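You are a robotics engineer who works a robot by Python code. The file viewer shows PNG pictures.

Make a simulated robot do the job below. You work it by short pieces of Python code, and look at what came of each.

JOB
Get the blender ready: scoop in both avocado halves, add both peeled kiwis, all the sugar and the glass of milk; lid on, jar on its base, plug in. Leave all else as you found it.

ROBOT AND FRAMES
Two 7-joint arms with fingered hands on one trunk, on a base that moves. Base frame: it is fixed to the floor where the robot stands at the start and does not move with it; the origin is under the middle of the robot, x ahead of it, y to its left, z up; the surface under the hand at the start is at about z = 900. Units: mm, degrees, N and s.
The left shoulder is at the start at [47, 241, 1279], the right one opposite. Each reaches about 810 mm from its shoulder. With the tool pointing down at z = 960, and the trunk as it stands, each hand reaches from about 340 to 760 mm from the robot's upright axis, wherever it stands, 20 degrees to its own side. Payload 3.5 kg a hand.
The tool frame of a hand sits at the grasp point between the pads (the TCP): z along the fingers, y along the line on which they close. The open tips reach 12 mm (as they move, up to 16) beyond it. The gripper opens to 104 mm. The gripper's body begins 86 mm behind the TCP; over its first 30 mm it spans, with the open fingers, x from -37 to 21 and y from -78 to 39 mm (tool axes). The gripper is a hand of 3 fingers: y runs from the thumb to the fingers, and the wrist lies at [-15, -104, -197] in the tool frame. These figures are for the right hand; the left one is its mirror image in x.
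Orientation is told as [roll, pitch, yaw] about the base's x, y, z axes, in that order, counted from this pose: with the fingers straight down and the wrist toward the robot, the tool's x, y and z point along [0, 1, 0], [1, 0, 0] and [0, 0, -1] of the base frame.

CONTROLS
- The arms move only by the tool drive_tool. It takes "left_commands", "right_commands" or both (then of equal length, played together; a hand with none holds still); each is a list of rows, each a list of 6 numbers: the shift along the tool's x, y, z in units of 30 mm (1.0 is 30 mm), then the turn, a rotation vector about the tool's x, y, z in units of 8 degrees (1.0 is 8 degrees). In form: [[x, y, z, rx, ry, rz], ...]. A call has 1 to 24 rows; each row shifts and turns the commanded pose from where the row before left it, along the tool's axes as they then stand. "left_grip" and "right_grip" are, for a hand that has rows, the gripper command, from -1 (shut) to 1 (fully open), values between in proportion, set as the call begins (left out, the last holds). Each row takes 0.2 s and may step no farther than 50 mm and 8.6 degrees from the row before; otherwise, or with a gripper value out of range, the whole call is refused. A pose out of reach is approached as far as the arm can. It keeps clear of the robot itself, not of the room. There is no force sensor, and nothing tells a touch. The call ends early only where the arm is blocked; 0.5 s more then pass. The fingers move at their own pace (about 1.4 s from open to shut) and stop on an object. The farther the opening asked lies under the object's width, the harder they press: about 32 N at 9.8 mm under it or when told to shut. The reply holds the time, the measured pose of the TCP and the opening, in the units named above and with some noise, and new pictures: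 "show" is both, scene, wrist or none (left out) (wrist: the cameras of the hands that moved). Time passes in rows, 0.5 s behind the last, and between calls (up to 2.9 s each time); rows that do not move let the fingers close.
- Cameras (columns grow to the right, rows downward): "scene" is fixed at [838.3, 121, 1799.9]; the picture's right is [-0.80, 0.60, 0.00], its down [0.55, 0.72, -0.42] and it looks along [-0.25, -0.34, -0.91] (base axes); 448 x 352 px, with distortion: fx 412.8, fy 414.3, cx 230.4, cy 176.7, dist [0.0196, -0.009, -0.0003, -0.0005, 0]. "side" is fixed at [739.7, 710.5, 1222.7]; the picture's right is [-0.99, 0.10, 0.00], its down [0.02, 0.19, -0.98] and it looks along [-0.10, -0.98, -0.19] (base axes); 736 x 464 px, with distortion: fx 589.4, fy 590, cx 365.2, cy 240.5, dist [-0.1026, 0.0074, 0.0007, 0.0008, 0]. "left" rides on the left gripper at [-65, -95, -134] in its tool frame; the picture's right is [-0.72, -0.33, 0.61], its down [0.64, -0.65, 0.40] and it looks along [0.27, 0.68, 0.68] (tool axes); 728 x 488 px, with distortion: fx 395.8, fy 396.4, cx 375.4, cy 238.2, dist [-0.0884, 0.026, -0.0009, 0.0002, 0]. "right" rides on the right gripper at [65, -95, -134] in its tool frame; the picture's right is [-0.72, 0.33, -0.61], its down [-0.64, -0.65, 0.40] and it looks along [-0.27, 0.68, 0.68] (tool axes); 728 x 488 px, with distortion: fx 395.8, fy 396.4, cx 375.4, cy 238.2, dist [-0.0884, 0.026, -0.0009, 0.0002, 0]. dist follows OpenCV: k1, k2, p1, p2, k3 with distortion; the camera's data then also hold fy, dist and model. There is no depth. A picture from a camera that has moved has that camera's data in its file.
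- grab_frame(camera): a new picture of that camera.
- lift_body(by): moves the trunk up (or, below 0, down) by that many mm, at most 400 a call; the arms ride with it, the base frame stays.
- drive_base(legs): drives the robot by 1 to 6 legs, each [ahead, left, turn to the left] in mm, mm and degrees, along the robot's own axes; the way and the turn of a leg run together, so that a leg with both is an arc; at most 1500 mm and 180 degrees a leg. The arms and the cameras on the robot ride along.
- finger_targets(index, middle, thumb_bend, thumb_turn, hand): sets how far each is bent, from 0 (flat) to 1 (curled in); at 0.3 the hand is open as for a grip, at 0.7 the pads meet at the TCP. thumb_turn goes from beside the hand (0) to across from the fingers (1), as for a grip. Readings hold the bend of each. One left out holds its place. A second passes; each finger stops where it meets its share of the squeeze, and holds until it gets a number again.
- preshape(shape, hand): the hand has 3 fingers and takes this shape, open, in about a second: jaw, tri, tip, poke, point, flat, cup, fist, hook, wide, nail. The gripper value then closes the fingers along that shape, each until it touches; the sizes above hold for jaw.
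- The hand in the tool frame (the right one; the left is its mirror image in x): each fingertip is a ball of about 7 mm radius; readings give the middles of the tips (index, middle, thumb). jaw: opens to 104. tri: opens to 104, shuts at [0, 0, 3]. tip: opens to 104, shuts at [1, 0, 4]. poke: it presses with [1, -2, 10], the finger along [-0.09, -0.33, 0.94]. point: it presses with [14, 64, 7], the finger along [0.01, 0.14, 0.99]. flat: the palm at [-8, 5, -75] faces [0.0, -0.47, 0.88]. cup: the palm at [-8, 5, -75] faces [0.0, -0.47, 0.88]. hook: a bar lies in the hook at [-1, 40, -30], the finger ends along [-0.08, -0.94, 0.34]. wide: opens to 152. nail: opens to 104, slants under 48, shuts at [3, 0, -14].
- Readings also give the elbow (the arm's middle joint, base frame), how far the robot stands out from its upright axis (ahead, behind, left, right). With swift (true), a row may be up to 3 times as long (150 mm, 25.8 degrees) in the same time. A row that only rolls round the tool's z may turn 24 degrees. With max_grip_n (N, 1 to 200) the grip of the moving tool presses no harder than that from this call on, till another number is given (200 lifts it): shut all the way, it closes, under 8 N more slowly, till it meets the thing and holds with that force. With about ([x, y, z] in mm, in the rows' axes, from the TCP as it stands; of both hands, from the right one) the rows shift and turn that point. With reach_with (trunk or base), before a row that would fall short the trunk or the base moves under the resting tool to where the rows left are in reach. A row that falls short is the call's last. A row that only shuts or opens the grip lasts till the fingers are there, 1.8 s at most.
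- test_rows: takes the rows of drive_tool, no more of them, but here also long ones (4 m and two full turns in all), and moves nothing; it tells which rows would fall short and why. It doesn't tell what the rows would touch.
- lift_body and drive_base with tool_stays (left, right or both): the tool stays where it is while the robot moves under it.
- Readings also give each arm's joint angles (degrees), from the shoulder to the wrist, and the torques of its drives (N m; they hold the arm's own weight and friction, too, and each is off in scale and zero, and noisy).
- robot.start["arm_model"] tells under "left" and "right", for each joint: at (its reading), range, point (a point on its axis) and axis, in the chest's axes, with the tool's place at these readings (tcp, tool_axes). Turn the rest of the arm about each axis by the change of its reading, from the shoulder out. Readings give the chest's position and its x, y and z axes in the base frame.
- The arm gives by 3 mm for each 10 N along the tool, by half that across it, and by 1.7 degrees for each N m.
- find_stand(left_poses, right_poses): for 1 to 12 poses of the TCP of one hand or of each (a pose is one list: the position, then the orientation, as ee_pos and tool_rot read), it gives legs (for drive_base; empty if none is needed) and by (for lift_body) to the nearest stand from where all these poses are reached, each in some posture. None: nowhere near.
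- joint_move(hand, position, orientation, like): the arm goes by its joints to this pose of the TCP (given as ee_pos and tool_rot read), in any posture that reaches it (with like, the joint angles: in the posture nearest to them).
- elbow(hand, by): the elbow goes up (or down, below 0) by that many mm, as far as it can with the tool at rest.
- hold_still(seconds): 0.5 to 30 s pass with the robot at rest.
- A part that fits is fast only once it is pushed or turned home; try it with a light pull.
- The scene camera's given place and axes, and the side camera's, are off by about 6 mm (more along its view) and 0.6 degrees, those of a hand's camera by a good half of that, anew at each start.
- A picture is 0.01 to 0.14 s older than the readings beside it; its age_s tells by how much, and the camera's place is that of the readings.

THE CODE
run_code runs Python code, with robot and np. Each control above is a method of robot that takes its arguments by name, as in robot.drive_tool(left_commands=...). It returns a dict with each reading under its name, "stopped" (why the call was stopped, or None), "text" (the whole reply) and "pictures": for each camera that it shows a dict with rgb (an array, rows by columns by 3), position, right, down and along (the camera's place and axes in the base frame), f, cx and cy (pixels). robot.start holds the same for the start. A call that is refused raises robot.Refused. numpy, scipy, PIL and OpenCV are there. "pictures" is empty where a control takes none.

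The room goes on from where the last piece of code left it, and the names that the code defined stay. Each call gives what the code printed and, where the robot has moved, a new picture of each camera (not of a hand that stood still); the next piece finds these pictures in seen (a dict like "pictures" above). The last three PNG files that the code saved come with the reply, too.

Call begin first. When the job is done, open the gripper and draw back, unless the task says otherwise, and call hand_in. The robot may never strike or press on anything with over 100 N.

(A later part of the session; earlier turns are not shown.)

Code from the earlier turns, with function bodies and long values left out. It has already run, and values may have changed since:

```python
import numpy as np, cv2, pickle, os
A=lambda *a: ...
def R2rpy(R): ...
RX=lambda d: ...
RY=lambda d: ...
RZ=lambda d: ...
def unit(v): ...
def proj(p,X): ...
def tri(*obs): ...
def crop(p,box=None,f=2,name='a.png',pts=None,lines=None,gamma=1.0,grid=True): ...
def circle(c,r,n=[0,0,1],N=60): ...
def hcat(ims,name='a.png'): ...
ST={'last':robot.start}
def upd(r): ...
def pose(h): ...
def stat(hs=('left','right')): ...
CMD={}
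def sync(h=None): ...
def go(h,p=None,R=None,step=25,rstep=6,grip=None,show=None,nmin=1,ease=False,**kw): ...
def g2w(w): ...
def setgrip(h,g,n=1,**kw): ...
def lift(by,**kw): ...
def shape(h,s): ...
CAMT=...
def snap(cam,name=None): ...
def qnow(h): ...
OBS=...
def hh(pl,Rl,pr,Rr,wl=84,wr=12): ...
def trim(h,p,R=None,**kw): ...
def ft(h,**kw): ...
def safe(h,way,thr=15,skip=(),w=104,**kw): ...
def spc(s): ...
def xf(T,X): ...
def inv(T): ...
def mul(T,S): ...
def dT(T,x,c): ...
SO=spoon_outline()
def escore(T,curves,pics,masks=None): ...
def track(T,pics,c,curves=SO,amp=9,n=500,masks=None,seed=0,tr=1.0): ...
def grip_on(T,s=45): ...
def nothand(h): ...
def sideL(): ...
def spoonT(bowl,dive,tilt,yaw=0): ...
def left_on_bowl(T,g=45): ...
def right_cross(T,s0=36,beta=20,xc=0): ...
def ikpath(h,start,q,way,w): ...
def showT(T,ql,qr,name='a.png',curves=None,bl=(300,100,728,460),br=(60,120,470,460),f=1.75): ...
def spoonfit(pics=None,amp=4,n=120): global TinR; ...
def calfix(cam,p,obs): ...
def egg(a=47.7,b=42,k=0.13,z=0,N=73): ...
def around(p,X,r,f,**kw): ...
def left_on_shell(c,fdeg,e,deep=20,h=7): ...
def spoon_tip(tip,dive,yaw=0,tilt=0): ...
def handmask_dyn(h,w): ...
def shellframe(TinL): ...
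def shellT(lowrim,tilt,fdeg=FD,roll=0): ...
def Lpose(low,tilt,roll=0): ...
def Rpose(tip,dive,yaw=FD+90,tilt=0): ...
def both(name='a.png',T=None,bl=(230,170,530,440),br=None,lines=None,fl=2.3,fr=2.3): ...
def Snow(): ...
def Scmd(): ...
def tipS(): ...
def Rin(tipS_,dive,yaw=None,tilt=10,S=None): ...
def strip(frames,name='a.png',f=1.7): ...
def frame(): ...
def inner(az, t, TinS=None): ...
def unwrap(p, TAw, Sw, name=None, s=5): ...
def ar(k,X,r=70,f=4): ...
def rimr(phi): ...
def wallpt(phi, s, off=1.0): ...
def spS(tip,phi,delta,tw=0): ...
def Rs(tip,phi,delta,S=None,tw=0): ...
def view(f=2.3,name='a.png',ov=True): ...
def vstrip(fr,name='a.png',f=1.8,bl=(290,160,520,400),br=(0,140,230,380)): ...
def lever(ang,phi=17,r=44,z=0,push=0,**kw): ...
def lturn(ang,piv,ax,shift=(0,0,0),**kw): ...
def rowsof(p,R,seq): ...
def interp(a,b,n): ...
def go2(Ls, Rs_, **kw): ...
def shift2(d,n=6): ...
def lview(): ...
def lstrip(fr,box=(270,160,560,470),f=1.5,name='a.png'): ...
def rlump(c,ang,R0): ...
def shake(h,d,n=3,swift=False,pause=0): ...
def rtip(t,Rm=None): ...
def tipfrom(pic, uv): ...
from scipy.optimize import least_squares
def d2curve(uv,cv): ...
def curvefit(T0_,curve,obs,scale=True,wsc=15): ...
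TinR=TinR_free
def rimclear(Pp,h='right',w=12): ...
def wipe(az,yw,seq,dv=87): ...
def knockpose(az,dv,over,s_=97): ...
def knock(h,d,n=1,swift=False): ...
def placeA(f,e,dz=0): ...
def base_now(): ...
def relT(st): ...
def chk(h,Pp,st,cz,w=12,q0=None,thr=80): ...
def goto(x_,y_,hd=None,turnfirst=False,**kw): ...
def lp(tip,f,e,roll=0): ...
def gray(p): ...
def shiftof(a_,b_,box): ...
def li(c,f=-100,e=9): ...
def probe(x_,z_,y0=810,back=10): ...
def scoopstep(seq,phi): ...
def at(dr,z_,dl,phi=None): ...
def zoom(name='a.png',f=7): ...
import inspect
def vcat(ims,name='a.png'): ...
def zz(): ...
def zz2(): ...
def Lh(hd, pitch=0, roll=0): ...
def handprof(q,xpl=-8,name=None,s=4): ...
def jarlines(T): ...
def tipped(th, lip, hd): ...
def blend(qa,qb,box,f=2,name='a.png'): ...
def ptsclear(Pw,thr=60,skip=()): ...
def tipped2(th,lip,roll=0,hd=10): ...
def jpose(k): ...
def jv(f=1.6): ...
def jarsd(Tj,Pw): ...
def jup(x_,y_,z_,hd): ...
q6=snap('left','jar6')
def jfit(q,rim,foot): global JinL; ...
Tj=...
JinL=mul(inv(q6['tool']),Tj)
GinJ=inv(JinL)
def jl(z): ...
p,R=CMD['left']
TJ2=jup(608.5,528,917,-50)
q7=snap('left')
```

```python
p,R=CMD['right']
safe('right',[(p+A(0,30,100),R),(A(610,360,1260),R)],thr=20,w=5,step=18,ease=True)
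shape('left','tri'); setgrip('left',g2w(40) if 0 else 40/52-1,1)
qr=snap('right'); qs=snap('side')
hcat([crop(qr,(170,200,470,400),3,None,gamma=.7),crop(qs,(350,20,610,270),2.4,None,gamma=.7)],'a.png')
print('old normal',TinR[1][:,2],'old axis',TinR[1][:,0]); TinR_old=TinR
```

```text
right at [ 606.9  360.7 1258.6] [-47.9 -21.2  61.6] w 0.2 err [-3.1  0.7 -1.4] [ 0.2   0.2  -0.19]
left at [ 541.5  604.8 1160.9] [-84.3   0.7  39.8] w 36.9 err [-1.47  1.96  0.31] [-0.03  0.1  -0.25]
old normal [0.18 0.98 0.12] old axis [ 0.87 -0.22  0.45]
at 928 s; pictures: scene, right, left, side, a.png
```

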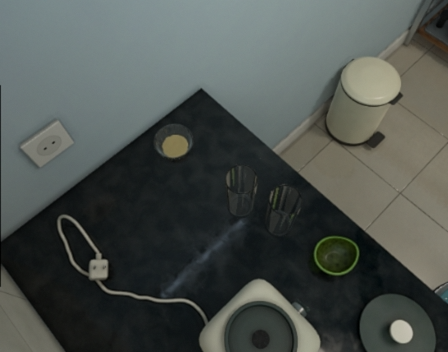

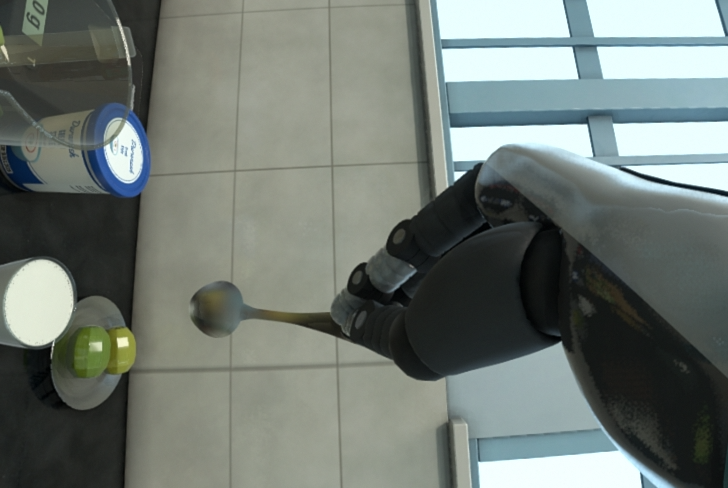

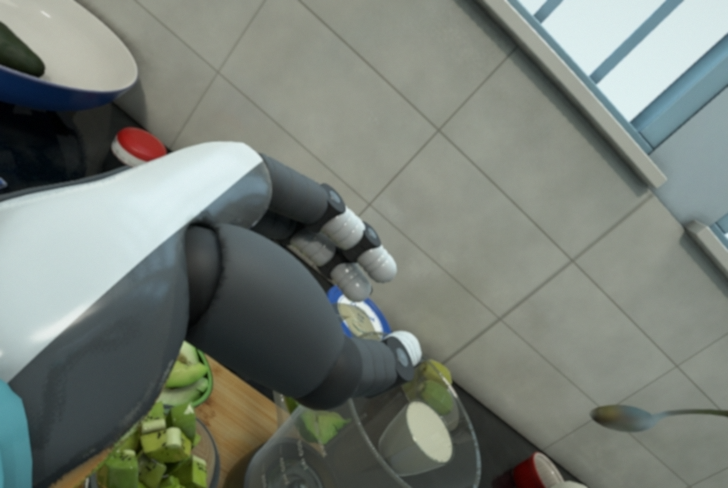

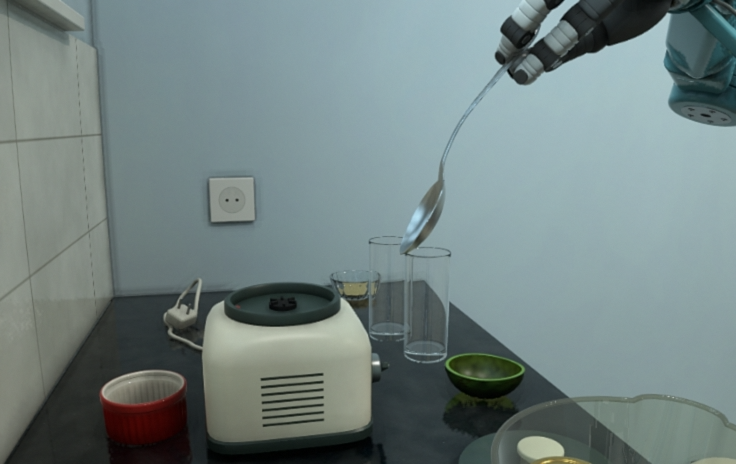

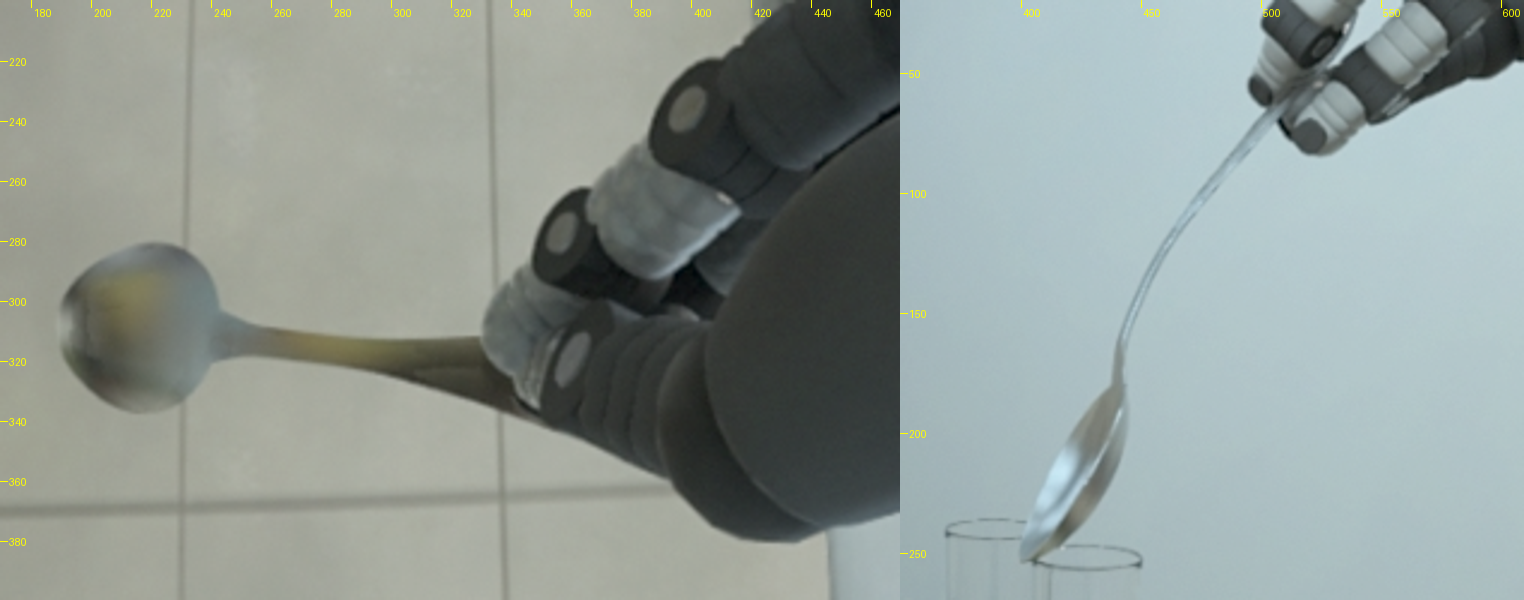

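```python
ql=snap('left')
tp=tri((qr,(191,305)),(qs,(400,254)),(ql,(591,414))); nk=tri((qr,(243,311)),(qs,(440,180)),(ql,(655,418))); print(tp,nk)
g_=qr['tool'][0]+qr['tool'][1]@A(-2,-1,3)
a=unit(tp[0]-g_); n=unit(np.cross(np.cross(a,A(1,0.1,0)),a)); Rsp=np.c_[a,np.cross(n,a),n]
T=(tp[0]-Rsp@A(168,0,7.7),Rsp)
T=track(T,[qr,qs,ql],spc(120),amp=10,n=400,tr=1.5,masks=[nothand('right'),None,nothand('left')])
TinR=mul(inv(qr['tool']),T); print('tip in tool',xf(TinR,A(168,0,7.7))[0],'axis',TinR[1][:,0],'normal',TinR[1][:,2],'grip at',xf(inv(TinR),A(0,-1,3))[0]); print(T)
ln=[xf(T,c) for c in SO]
hcat([crop(qr,(170,230,400,380),2.6,None,gamma=.7,lines=ln),crop(qs,(370,20,560,270),1.56,None,gamma=.7,lines=ln),crop(ql,(570,360,728,470),3.5,None,gamma=.7,lines=ln)],'a.png')
```

```text
(array([ 687.26,  384.79, 1145.84]), [0.8, 3.2, 2.5]) (array([ 661.47,  374.92, 1187.97]), [1.8, 3.2, 1.9])
edgefit n 271 med px 0.50
score 6.84
tip in tool [ 56.74  11.44 125.91] axis [0.45 0.07 0.89] normal [-0.76  0.56  0.34] grip at [32.16  0.54  2.46]
(array([ 592.23,  353.16, 1283.65]), array([[ 0.51, -0.09,  0.85],
       [ 0.19,  0.98, -0.01],
       [-0.84,  0.16,  0.52]]))
at 928 s; pictures: a.png
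```

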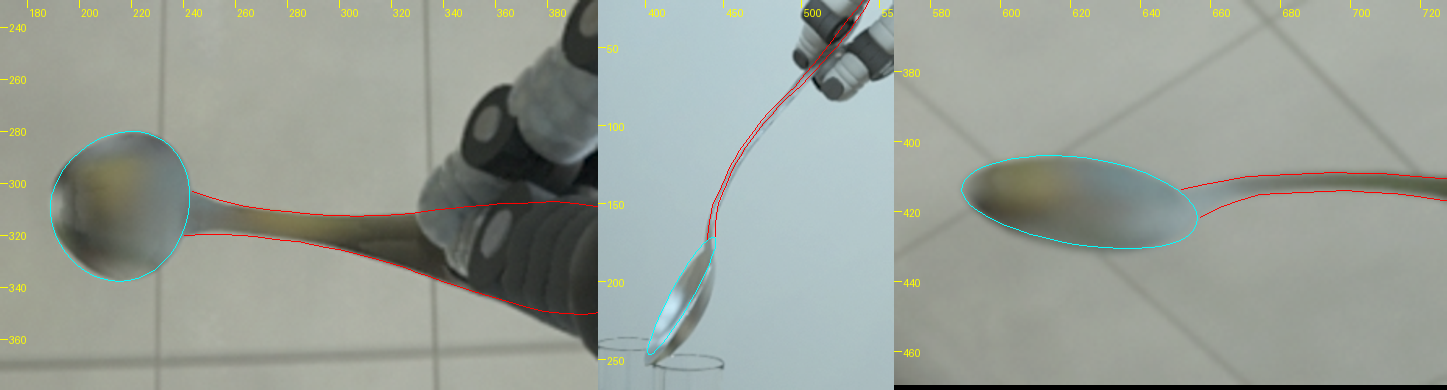

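```python
SB=A(140,0,2.5)   # pinch point on the bowl (spoon frame)
def LonSp(flip=False,yaw=0):
    R=np.c_[A(1,0,0),A(0,0,1),A(0,-1,0)]          # tool x=a, y=n, z=-b
    if flip: R=np.c_[A(1,0,0),A(0,0,-1),A(0,1,0)]
    R=R@RY(yaw); return (SB-R@A(2,0,3),R)
def spoonW(c,az,dive,roll):
    R=RZ(az)@RY(dive)@RX(roll); return (A(c)-R@SB,R)
stH=(45,790,7); qL0=qnow('left'); qR0=qnow('right')
res=[]
for az in (50,70,90):
  for dive in (0,20,40):
    for roll in (-30,0,30,60):
        Ts=spoonW((580,900,1080),az,dive,roll)
        pl=mul(Ts,LonSp()); pr=mul(Ts,inv(TinR))
        a=chk('left',pl,stH,1300,w=40); b=chk('right',pr,stH,1300,w=10)
        if a[1]<1 and b[1]<1: print(az,dive,roll,a,b,hh(*pl,*pr))
```

```text
50 0 0 ([71, 27, -122, 76, -93, -83, 170], 0.2, {'counter': (28, 'hand0')}) ([43, 36, -86, 90, -132, -61, 107], 0.0, {'counter': (-2, 'hand12'), 'kbowl': (52, 'hand0')}) (84, 'hand5', 'hand8')
50 0 30 ([26, 30, -37, 102, -78, 10, 117], 0.0, {}) ([37, 32, -83, 96, -115, -66, 112], 0.0, {'counter': (16, 'hand12')}) (84, 'hand5', 'hand8')
50 0 60 ([91, 42, -105, 107, 19, -19, 71], 0.0, {}) ([33, 29, -81, 105, -94, -70, 115], 0.0, {'counter': (53, 'hand0')}) (84, 'hand5', 'hand8')
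50 20 30 ([29, 32, -40, 100, -70, 5, 131], 0.0, {}) ([40, 41, -77, 120, -79, -42, 81], 0.0, {}) (84, 'hand5', 'hand8')
50 20 60 ([94, 42, -111, 99, 20, -2, 90], 0.1, {}) ([44, 34, -82, 125, -57, -67, 82], 0.0, {}) (84, 'hand5', 'hand8')
50 40 30 ([30, 34, -44, 100, -54, 1, 136], 0.0, {}) ([61, 41, -80, 130, -22, -48, 45], 0.0, {}) (84, 'hand5', 'hand8')
50 40 60 ([89, 42, -108, 89, 13, 13, 111], 0.0, {}) ([66, 30, -83, 131, -16, -80, 64], 0.0, {}) (84, 'hand5', 'hand8')
70 0 0 ([40, 28, -76, 85, -108, -61, 146], 0.1, {'counter': (28, 'hand0')}) ([47, 32, -79, 69, -155, -75, 145], 0.0, {'counter': (-2, 'hand12'), 'kbowl': (-41, 'hand0'), 'avoB': (27, 'hand1'), 'jar': (16, 'hand0')}) (84, 'hand5', 'hand8')
70 0 30 ([50, 39, -78, 111, -52, -44, 103], 0.0, {}) ([39, 35, -74, 83, -138, -63, 153], 0.0, {'counter': (16, 'hand12'), 'kbowl': (11, 'hand1'), 'avoB': (65, 'hand2'), 'jar': (75, 'hand0')}) (84, 'hand5', 'hand8')
70 0 60 ([73, 38, -85, 115, 11, -52, 71], 0.0, {}) ([30, 37, -66, 99, -115, -47, 153], 0.1, {'counter': (49, 'hand0'), 'kbowl': (57, 'hand1')}) (84, 'hand5', 'hand8')
70 20 0 ([35, 23, -72, 86, -100, -64, 152], 0.0, {'counter': (30, 'hand0')}) ([25, 27, -28, 93, -41, 51, 22], 0.1, {'kbowl': (2, 'hand12'), 'avoB': (53, 'hand12'), 'jar': (11, 'hand0')}) (84, 'hand5', 'hand8')
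70 20 30 ([43, 38, -70, 110, -52, -41, 119], 0.0, {}) ([12, 18, -18, 106, -59, 33, 56], 0.0, {'kbowl': (64, 'hand0'), 'jar': (72, 'hand0')}) (84, 'hand5', 'hand8')
70 20 60 ([71, 43, -83, 112, 16, -37, 84], 0.0, {}) ([29, 41, -53, 119, -63, -20, 97], 0.0, {}) (84, 'hand5', 'hand8')
70 40 0 ([31, 19, -67, 89, -91, -66, 157], 0.0, {'counter': (44, 'hand0')}) ([86, 49, -101, 104, 23, 25, -6], 0.1, {'jar': (65, 'hand0')}) (84, 'hand5', 'hand8')
70 40 30 ([37, 36, -63, 109, -51, -39, 133], 0.0, {}) ([60, 49, -71, 117, -2, -6, 31], 0.0, {}) (84, 'hand5', 'hand8')
70 40 60 ([67, 46, -82, 107, 15, -22, 100], 0.1, {}) ([62, 45, -73, 126, -4, -39, 56], 0.0, {}) (84, 'hand5', 'hand8')
90 0 30 ([51, 28, -84, 110, -47, -74, 93], 0.1, {}) ([33, 11, -22, 53, -24, 80, 32], 0.1, {'counter': (16, 'hand12'), 'kbowl': (-64, 'hand0'), 'avoB': (-5, 'hand1'), 'jar': (-21, 'hand0'), 'jarh': (61, 'hand0')}) (84, 'hand5', 'hand8')
90 0 60 ([67, 27, -80, 114, 2, -81, 78], 0.1, {}) ([22, 19, -25, 79, -19, 47, 55], 0.0, {'counter': (49, 'hand0'), 'kbowl': (-27, 'hand0'), 'avoB': (38, 'hand1'), 'jar': (19, 'hand0')}) (84, 'hand5', 'hand8')
90 20 0 ([37, 13, -76, 81, -91, -83, 133], 0.1, {'counter': (30, 'hand0')}) ([63, 30, -76, 56, 2, 79, 3], 0.1, {'kbowl': (-7, 'hand12'), 'avoB': (5, 'hand12'), 'jar': (-63, 'hand0'), 'jarh': (3, 'hand0')}) (84, 'hand5', 'hand8')
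90 20 30 ([45, 27, -77, 110, -50, -71, 109], 0.0, {}) ([53, 39, -67, 79, 8, 52, 20], 0.0, {'kbowl': (12, 'hand12'), 'avoB': (56, 'hand12'), 'jar': (-36, 'hand0'), 'jarh': (63, 'hand0')}) (84, 'hand5', 'hand8')
90 20 60 ([60, 34, -73, 117, 2, -68, 91], 0.2, {}) ([42, 43, -54, 98, 5, 20, 44], 0.1, {'kbowl': (72, 'hand0'), 'jar': (15, 'hand0')}) (84, 'hand5', 'hand8')
90 40 0 ([34, 8, -71, 80, -87, -86, 144], 0.1, {'counter': (44, 'hand0')}) ([104, 29, -134, 72, 37, 69, -5], 0.1, {'jar': (20, 'hand12'), 'jarh': (57, 'hand12')}) (84, 'hand5', 'hand8')
90 40 30 ([38, 25, -69, 109, -52, -68, 125], 0.1, {}) ([102, 40, -125, 92, 47, 41, 4], 0.2, {'jar': (48, 'hand0')}) (84, 'hand5', 'hand8')
90 40 60 ([53, 38, -68, 116, -2, -53, 107], 0.0, {}) ([79, 49, -88, 107, 44, 1, 19], 0.0, {}) (84, 'hand5', 'hand8')
at 928 s; pictures: none, as the robot has not moved
```

```python
Ts=spoonW((580,900,1070),60,40,30)
pl=mul(Ts,LonSp()); pr=mul(Ts,inv(TinR)); plpre=(pl[0]-pl[1][:,2]*60,pl[1])
Mv=mul(relT(base_now()),inv(relT(stH)))
up=lambda P_,h: (P_[0]+A(0,0,h),P_[1])
safe('left',[up(mul(Mv,plpre),130)],thr=15,w=40)
safe('right',[up(mul(Mv,pr),130)],thr=15,w=10,step=15,rstep=3,ease=True)
goto(*stH); sync('left'); sync('right')
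lift(30); sync('left'); sync('right')
go2(interp(CMD['left'],plpre,10),interp(CMD['right'],pr,10))
stat()
T,ps=spoonfit('both',amp=6,n=200); ln=[xf(T,c) for c in SO]
hcat([crop(ps[0],(140,190,440,420),2.4,None,gamma=.7,lines=ln),crop(ps[1],(330,180,700,410),2.4,None,gamma=.7,lines=ln)],'a.png')
```

```text
left at [ 564.   746.8 1225.3] [-58.9 -41.5  18. ] w 40.5 err [-1.4   1.51 -0.12] [ 0.2   0.13 -0.16]
right at [ 560.8  630.4 1270.5] [-52.9 -40.   95. ] w 0.2 err [ 0.89  0.38 -1.05] [ 0.15 -0.36  0.04]
base [40.3, 787.1, 7.4]
left [ 541.3  944.6 1095.3] err [-0.81  1.11 -0.12] w 40.5
right [ 534.8  825.9 1142.8] err [-1.21 -2.35  1.25] w 0.2
left [541.3, 944.6, 1095.3] [-59.0, -41.5, 18.2] w 40.5 q [14.5, 31.8, -29.0, 113.2, 7.8, -10.3, 65.8] elb [108.3, 1193.2, 1046.7]
right [534.8, 825.9, 1142.8] [-52.5, -39.8, 94.5] w 0.2 q [39.0, 40.8, -52.3, 124.3, 7.9, -23.3, 7.0] elb [297.8, 400.6, 1111.6]
t 943.7 base [40.3, 787.4, 7.4] chest [66.5, 795.3, 1301.9]
tip in tool [ 53.53   4.2  128.45] normal [-0.76  0.52  0.38] grip at [31.87  0.6  -2.29] score 7.8
at 944 s; pictures: scene, right, left, side, a.png
```

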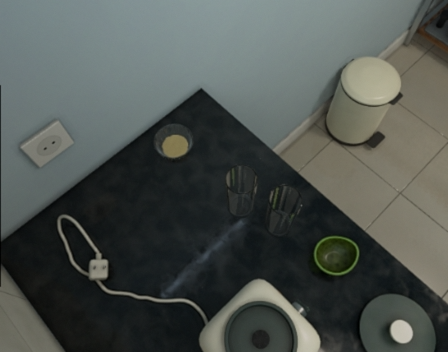

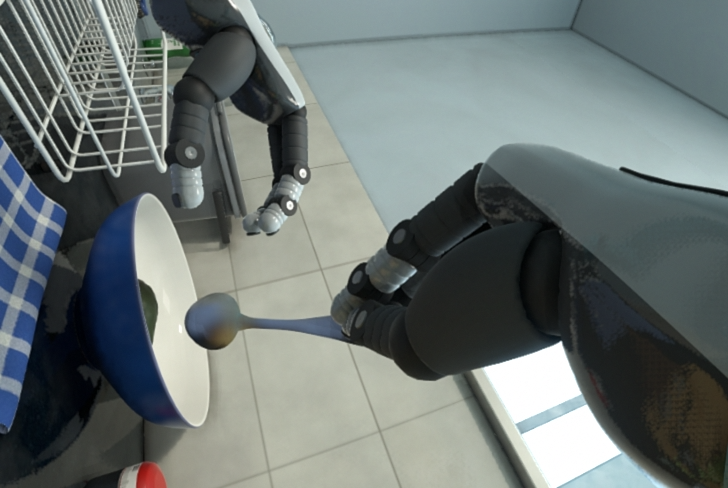

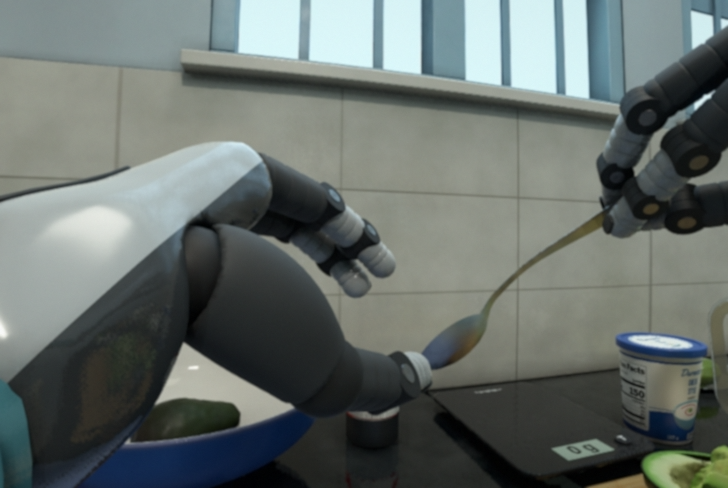

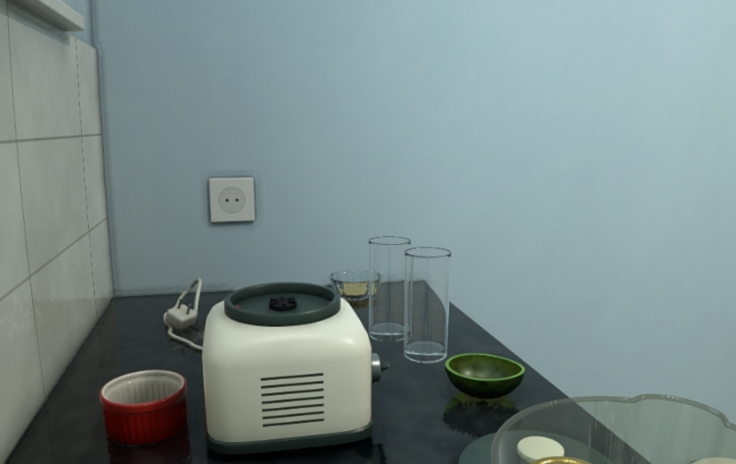

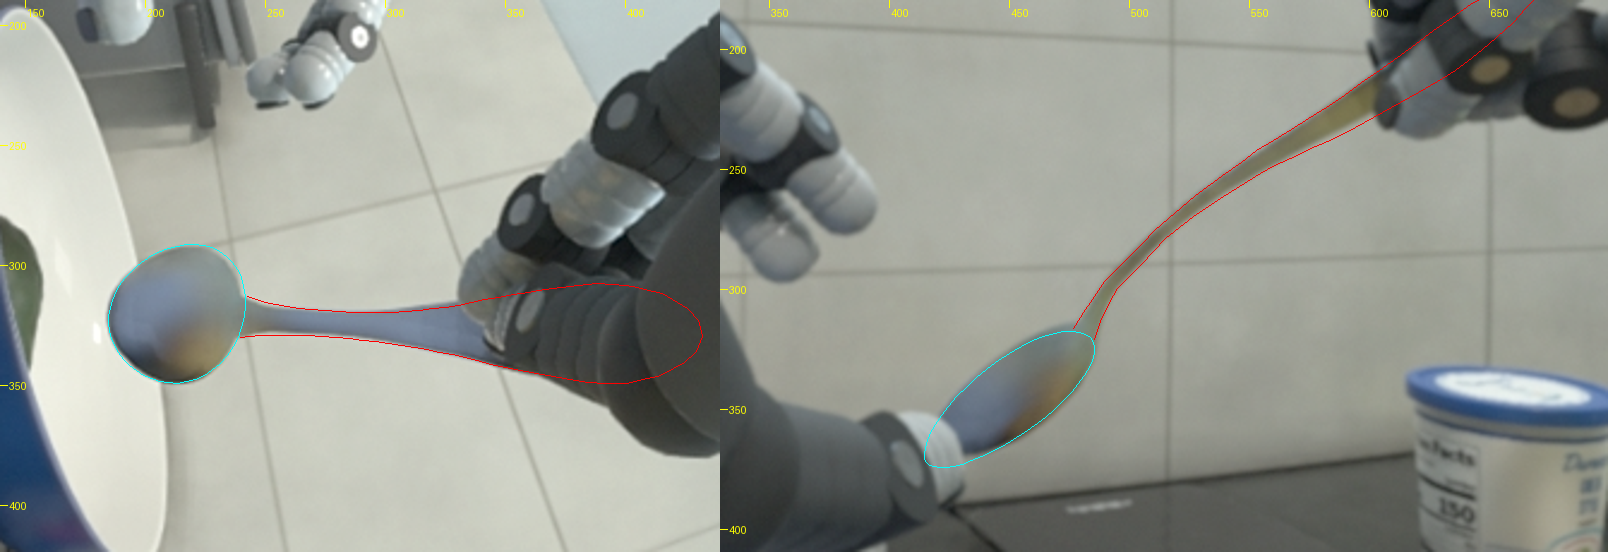

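```python
pl=mul(T,LonSp()); 
go('left',pl[0]-pl[1][:,2]*30,pl[1],step=10,rstep=3); go('left',*pl,step=8); trim('left',pl[0])
setgrip('left',16/52-1,1,max_grip_n=10)
qr=snap('right'); ql=snap('left')
i1=hcat([crop(qr,(110,190,410,400),2.2,None,gamma=.7),crop(ql,(300,180,600,390),2.2,None,gamma=.7)],'a.png')
print(ST['last']['left_fingertips'])
```

```text
left at [ 565.1  918.9 1083.4] [-61.5 -38.4  16.7] w 40.5 err [-0.38  0.25  0.5 ] [ 0.07 -0.2   0.16]
left at [ 581.6  895.5 1071.3] [-61.4 -38.5  16.8] w 40.5 err [ 0.13 -0.4  -0.35] [ 0.18 -0.27  0.32]
left at [ 581.4  896.8 1069.8] [-61.4 -38.5  16.8] w 40.5 err [ 0.05  0.51 -2.21] [ 0.18 -0.27  0.32]
left at [ 581.3  896.9 1069.8] [-61.4 -38.4  16.8] w 15.8 err [-0.05  0.61 -2.21] [ 0.15 -0.17  0.32]
[[-9.5, 14.4, 3.8], [9.5, 16.9, 3.8], [0.2, -15.0, 3.4]]
at 948 s; pictures: scene, left, side, a.png
```

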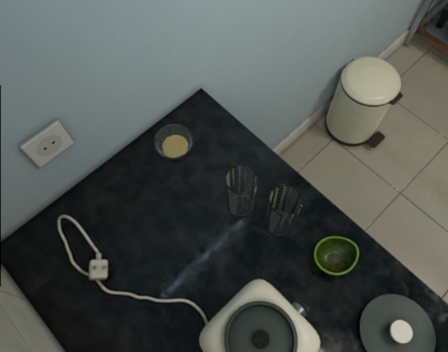

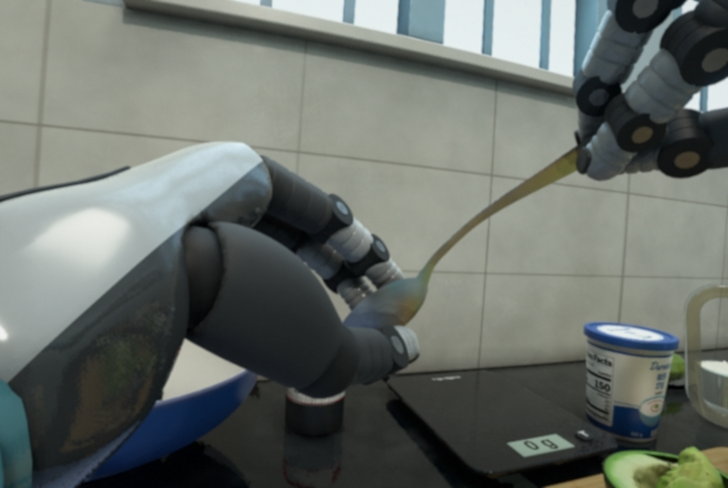

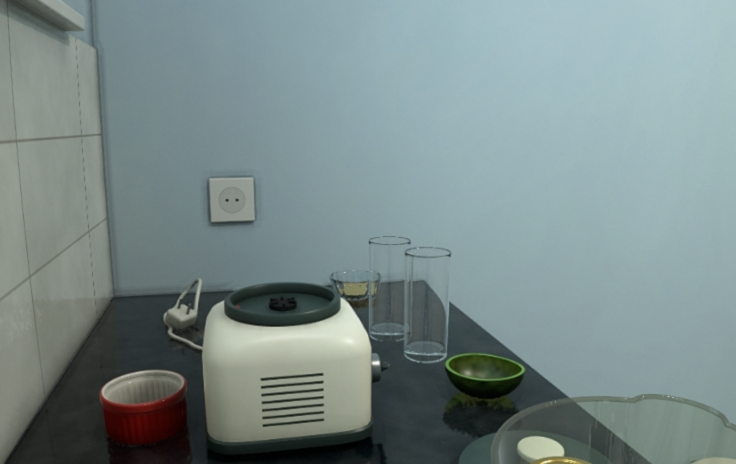

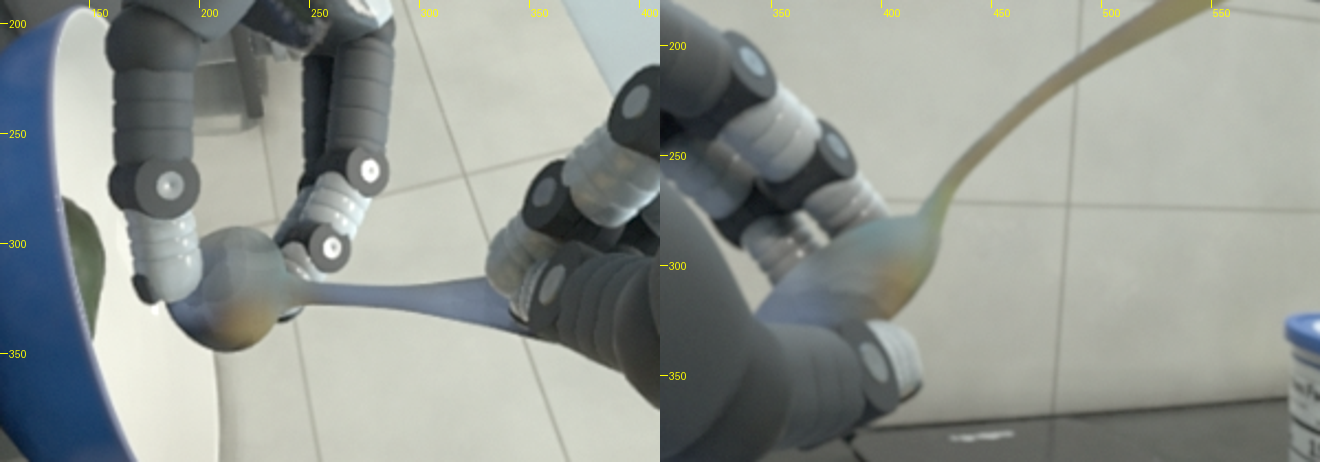

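```python
setgrip('left',-1,3,max_grip_n=10); r=ST['last']; print(r['left_gripper_width'],r['left_fingertips'])
qr=snap('right'); ql=snap('left')
i1=hcat([crop(qr,(110,190,410,400),2.2,None,gamma=.7),crop(ql,(300,120,640,390),1.71,None,gamma=.7)],'a.png')
```

```text
left at [ 581.2  896.8 1069.9] [-61.4 -38.6  16.8] w 1.9 err [-0.15  0.51 -2.11] [ 0.21 -0.37  0.32]
1.9 [[-7.5, 5.8, 3.0], [9.2, 5.6, 3.7], [-0.1, -7.4, 1.6]]
at 950 s; pictures: scene, left, side, a.png
```

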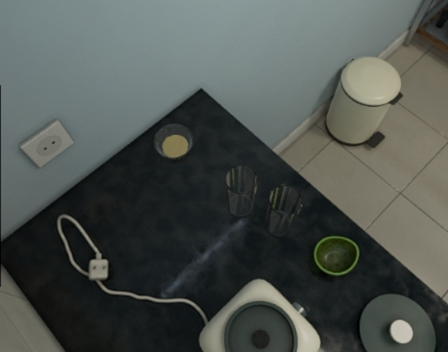

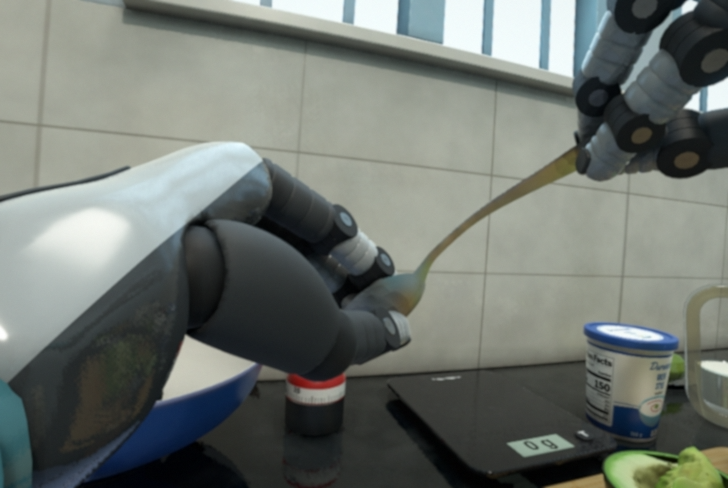

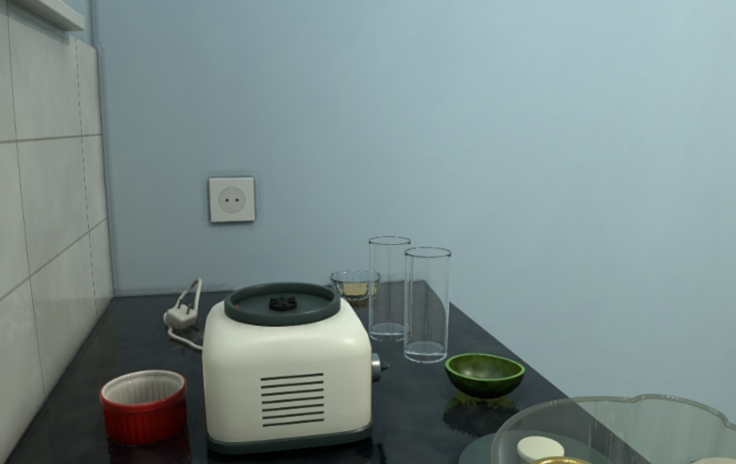

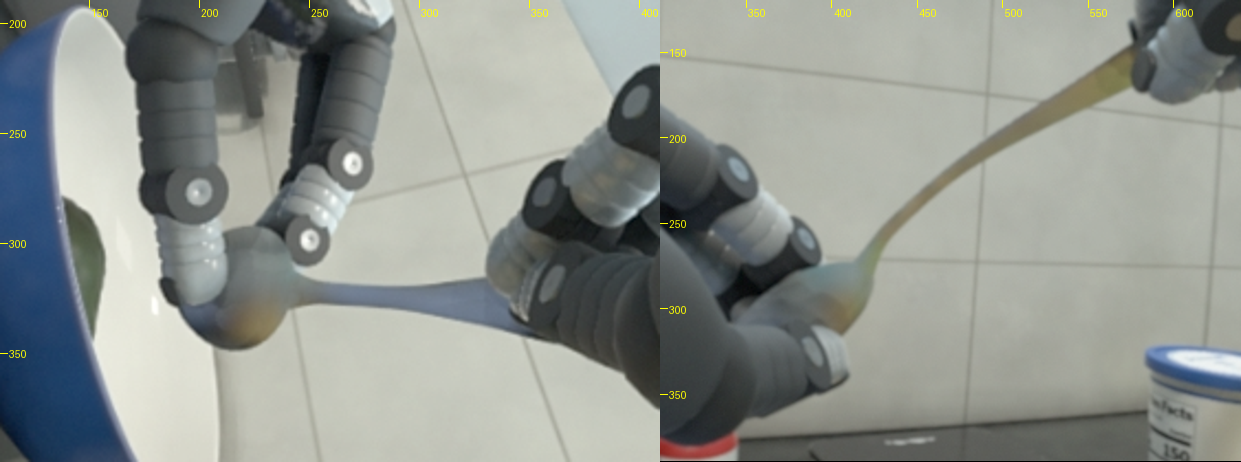

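```python
setgrip('right',6/52-1,2); print(ST['last']['right_fingertips'])
qa=snap('left')
setgrip('right',14/52-1,1); print(ST['last']['right_fingertips'])
qb=snap('left')
hcat([crop(qa,(340,40,728,380),1.8,None,gamma=.7),crop(qb,(340,40,728,380),1.8,None,gamma=.7)],'a.png')
```

```text
right at [ 534.7  826.  1142.9] [-52.5 -39.8  94.5] w 2.5 err [-1.31 -2.25  1.35] [-0.08 -0.07  0.1 ]
[[8.1, 2.6, 3.8], [-8.5, 9.0, 3.3], [0.8, -4.1, 0.4]]
right at [ 534.7  826.  1142.9] [-52.5 -39.8  94.5] w 13.0 err [-1.31 -2.25  1.35] [-0.08 -0.07  0.1 ]
[[8.9, 13.1, 3.3], [-9.5, 13.8, 4.6], [-0.3, -14.4, 3.1]]
at 952 s; pictures: scene, right, side, a.png
```

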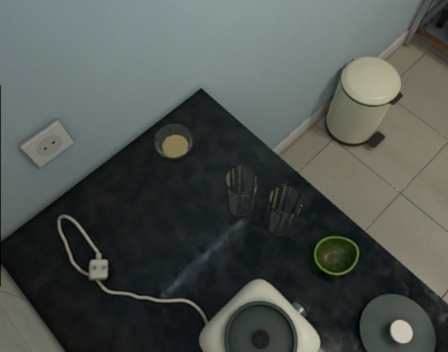

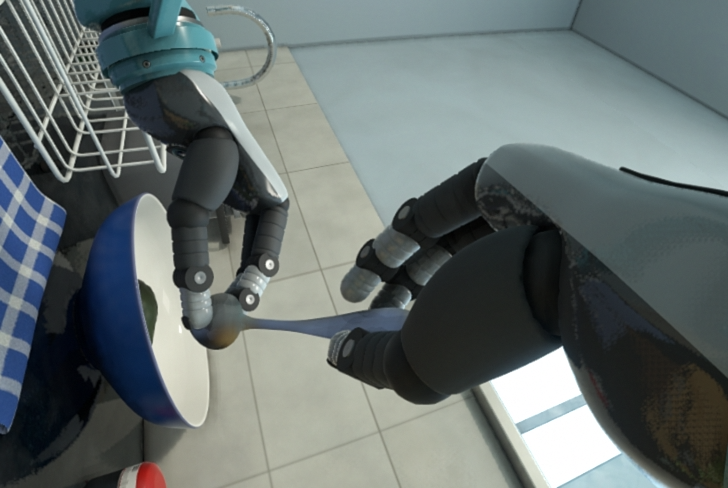

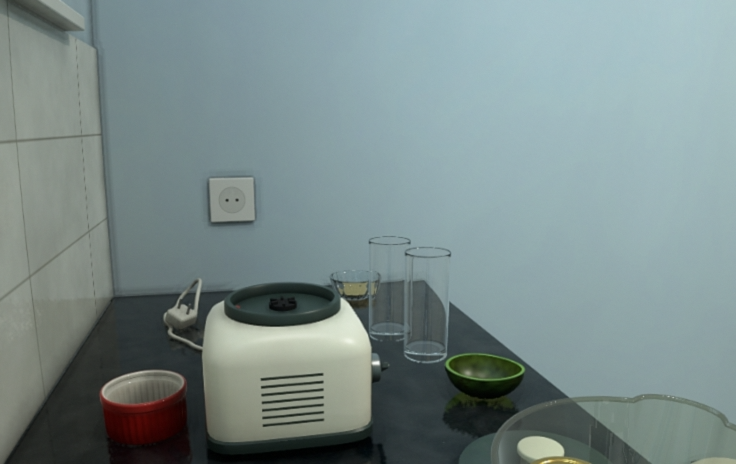

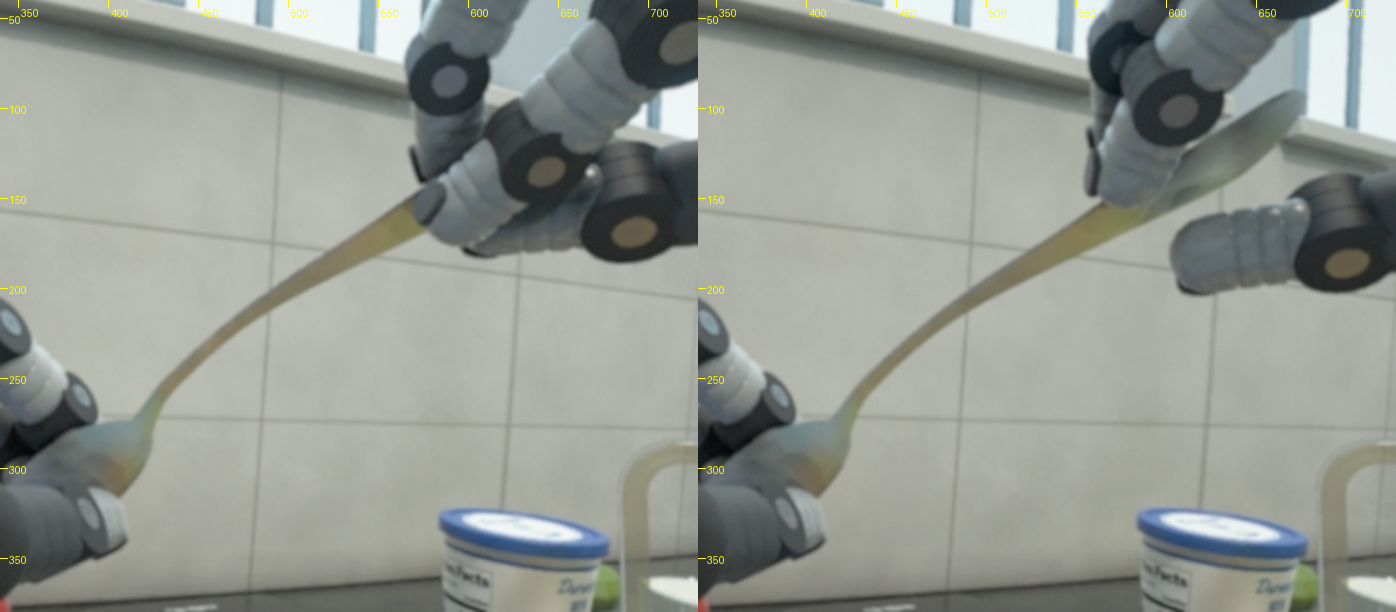

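```python
setgrip('right',36/52-1,1)
p,R=CMD['right']; go('right',p-T[1][:,0]*70,R,step=15)
qr=snap('right'); ql=snap('left'); q0L=ql
T=track(T,[qr,ql],spc(140),amp=4,n=150,tr=0.6,masks=[nothand('right'),nothand('left')]); SpL=mul(inv(ql['tool']),T); print(SpL)
shape('right','hook'); r=ST['last']; print('open',r['right_gripper_width'],r['right_fingertips'],r['right_bend'])
qa=snap('right')
setgrip('right',-1,3,max_grip_n=20); r=ST['last']; print('shut',r['right_gripper_width'],r['right_fingertips'],r['right_bend'])
qb=snap('right')
hcat([crop(qa,(250,60,728,488),1.5,None,gamma=.6),crop(qb,(250,60,728,488),1.5,None,gamma=.6)],'a.png')
```

```text
right at [ 534.7  825.9 1142.9] [-52.5 -39.8  94.5] w 34.9 err [-1.31 -2.35  1.35] [-0.08 -0.07  0.1 ]
right at [ 506.5  784.1 1190.4] [-52.5 -39.8  94.5] w 35.0 err [-2.56 -1.31  0.5 ] [-0.08 -0.07  0.1 ]
edgefit n 200 med px 0.55
score 8.04
(array([-138.46,   -4.99,    5.04]), array([[ 1.  , -0.  , -0.03],
       [ 0.03,  0.01,  1.  ],
       [-0.  , -1.  ,  0.01]]))
open 40.2 [[8.2, 34.4, -15.9], [-11.2, 36.8, -10.2], [48.9, 50.2, -42.6]] [0.58, 0.52, 0.73, 0.13]
right at [ 506.9  784.5 1190.5] [-52.5 -39.8  94.5] w 0.0 err [-2.16 -0.91  0.6 ] [-0.08 -0.07  0.1 ]
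shut 0.0 [[7.5, 3.1, -58.7], [-9.5, 3.3, -57.4], [38.7, 53.0, -43.0]] [1.0, 0.99, 0.8, 0.13]
at 959 s; pictures: scene, right, side, a.png
```

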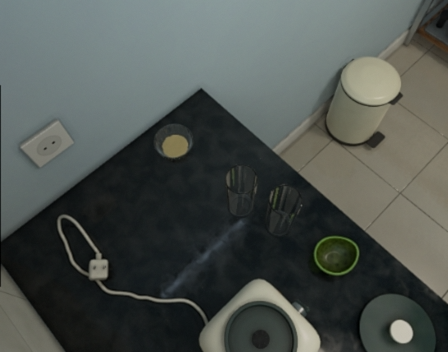

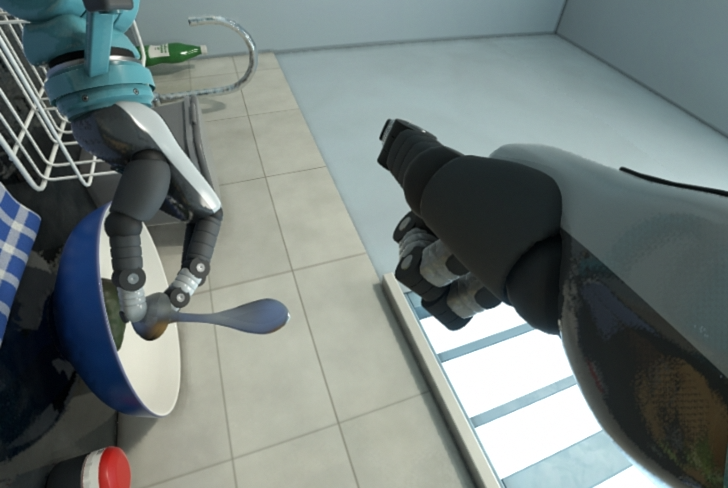

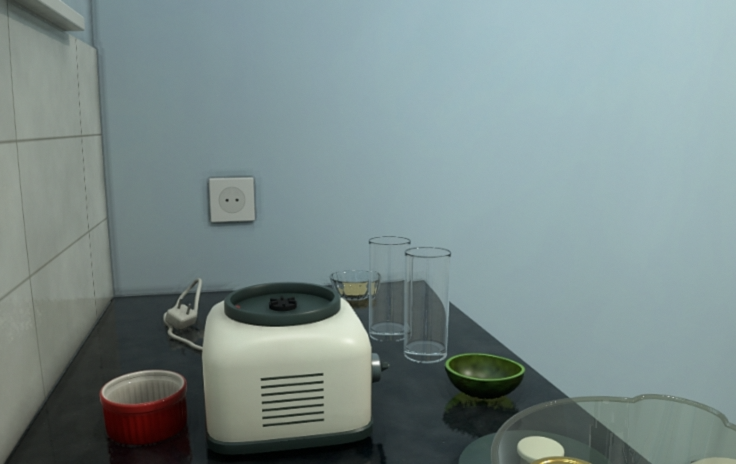

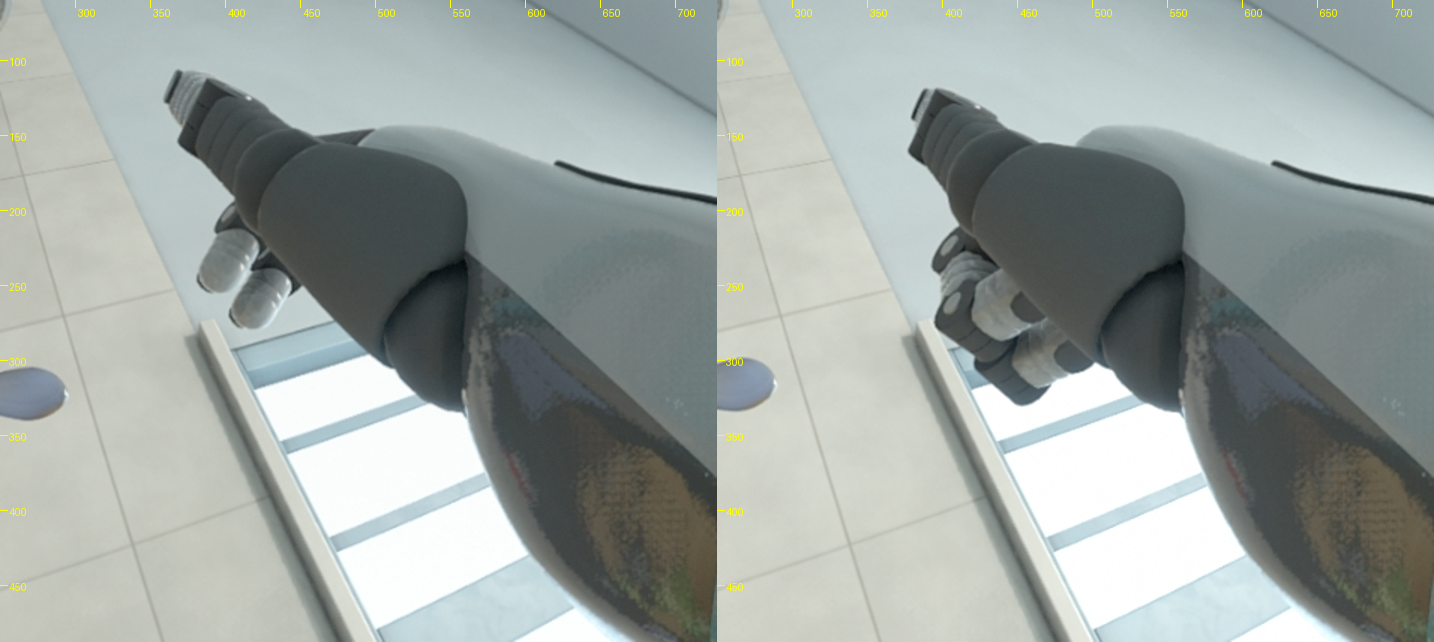

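```python
shape('right','tri')
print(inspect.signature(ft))
for b,t in ((0.7,0.45),(0.76,0.5),(0.82,0.55),(0.7,0.62)):
    r=robot.finger_targets(index=b,middle=b,thumb_bend=t,thumb_turn=1,hand='right'); upd(r); print(b,t,r['right_fingertips'],r['right_bend'])
qr=snap('right'); ql=snap('left')
hcat([crop(qr,(130,160,560,440),1.8,None,gamma=.6),blend(q0L,ql,(330,40,728,380),1.48,None)],'a.png')
```

```text
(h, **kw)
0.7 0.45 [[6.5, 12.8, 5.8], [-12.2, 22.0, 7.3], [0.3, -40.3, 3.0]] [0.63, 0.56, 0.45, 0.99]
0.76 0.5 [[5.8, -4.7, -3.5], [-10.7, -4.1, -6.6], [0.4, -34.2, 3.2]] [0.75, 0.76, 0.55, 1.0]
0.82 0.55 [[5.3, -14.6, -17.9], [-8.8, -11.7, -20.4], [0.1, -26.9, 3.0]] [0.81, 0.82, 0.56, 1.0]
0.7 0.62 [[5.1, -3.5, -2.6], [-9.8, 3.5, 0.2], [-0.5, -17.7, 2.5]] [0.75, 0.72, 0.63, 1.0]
at 965 s; pictures: scene, side, a.png
```

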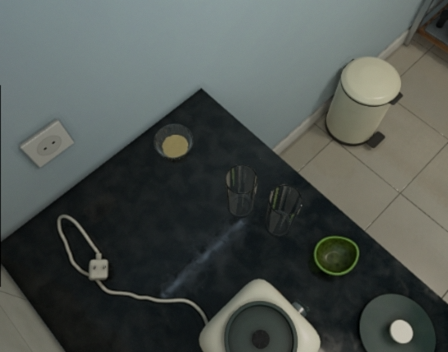

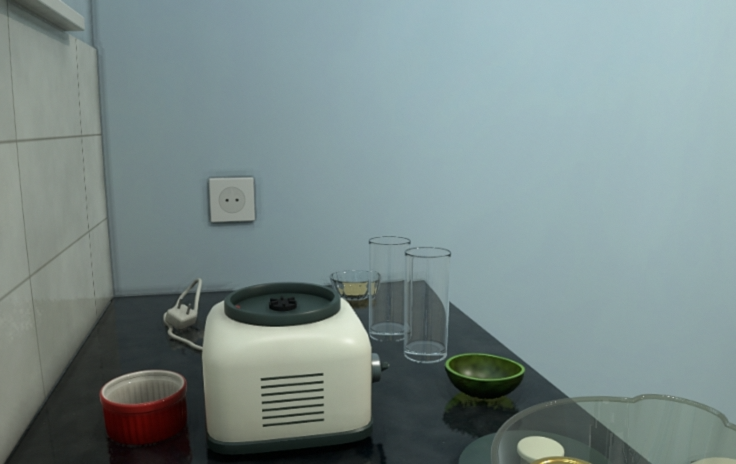

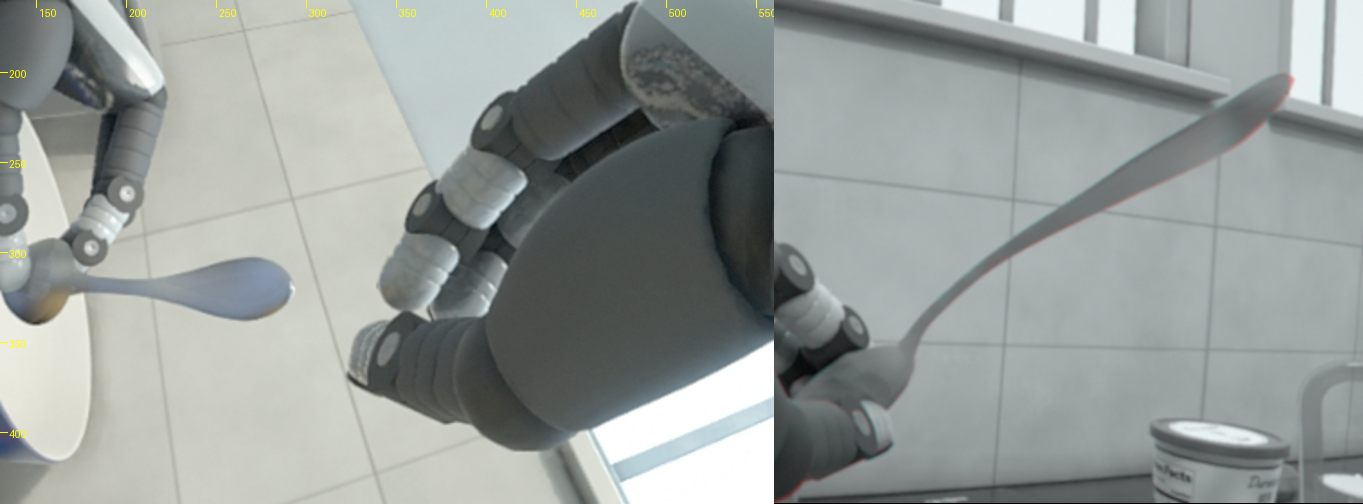

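```python
def RonSp(psi,s=31,pt=(-1.5,-9,-3)):
    zs=np.interp(s,[22,30,46],[3.29,4.67,7.8]); al=np.radians(10.5)
    t=A(np.cos(al),0,np.sin(al)); n=A(-np.sin(al),0,np.cos(al)); b=np.cross(t,n); ps=np.radians(psi)
    x_=t*np.cos(ps)-b*np.sin(ps); z_=t*np.sin(ps)+b*np.cos(ps); R=np.c_[x_,n,z_]
    return (A(s,0,zs-0.5)-R@A(pt),R)
print(np.linalg.det(RonSp(30)[1]))
T=mul(pose('left'),SpL); cL=CAMT['left'][0]; cR=CAMT['right'][0]
for psi in (25,35,42,50):
    pr=mul(T,RonSp(psi)); print(psi,pr[0].round(),R2rpy(pr[1]).round(),chk('right',pr,base_now(),1302,w=30),hh(*pose('left'),*pr),'cams',np.linalg.norm(xf(pr,cR)[0]-xf(pose('left'),cL)[0]).round())
```

```text
1.0000000000000002
25 [ 551.  828. 1146.] [-30. -48.   7.] ([25, -17, -48, 101, -76, -81, 34], 0.0, {}) (-26, 'hand12', 'hand12') cams 26.0
35 [ 551.  828. 1146.] [-20. -48.   7.] ([22, -13, -47, 109, -67, -75, 33], 0.0, {}) (-7, 'hand12', 'hand12') cams 47.0
42 [ 551.  829. 1146.] [-13. -48.   7.] ([21, -11, -45, 114, -60, -72, 33], 0.0, {}) (10, 'hand12', 'hand12') cams 63.0
50 [ 551.  829. 1146.] [ -5. -48.   7.] ([19, -8, -42, 119, -51, -67, 33], 0.0, {}) (30, 'hand12', 'hand12') cams 81.0
at 965 s; pictures: none, as the robot has not moved
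```

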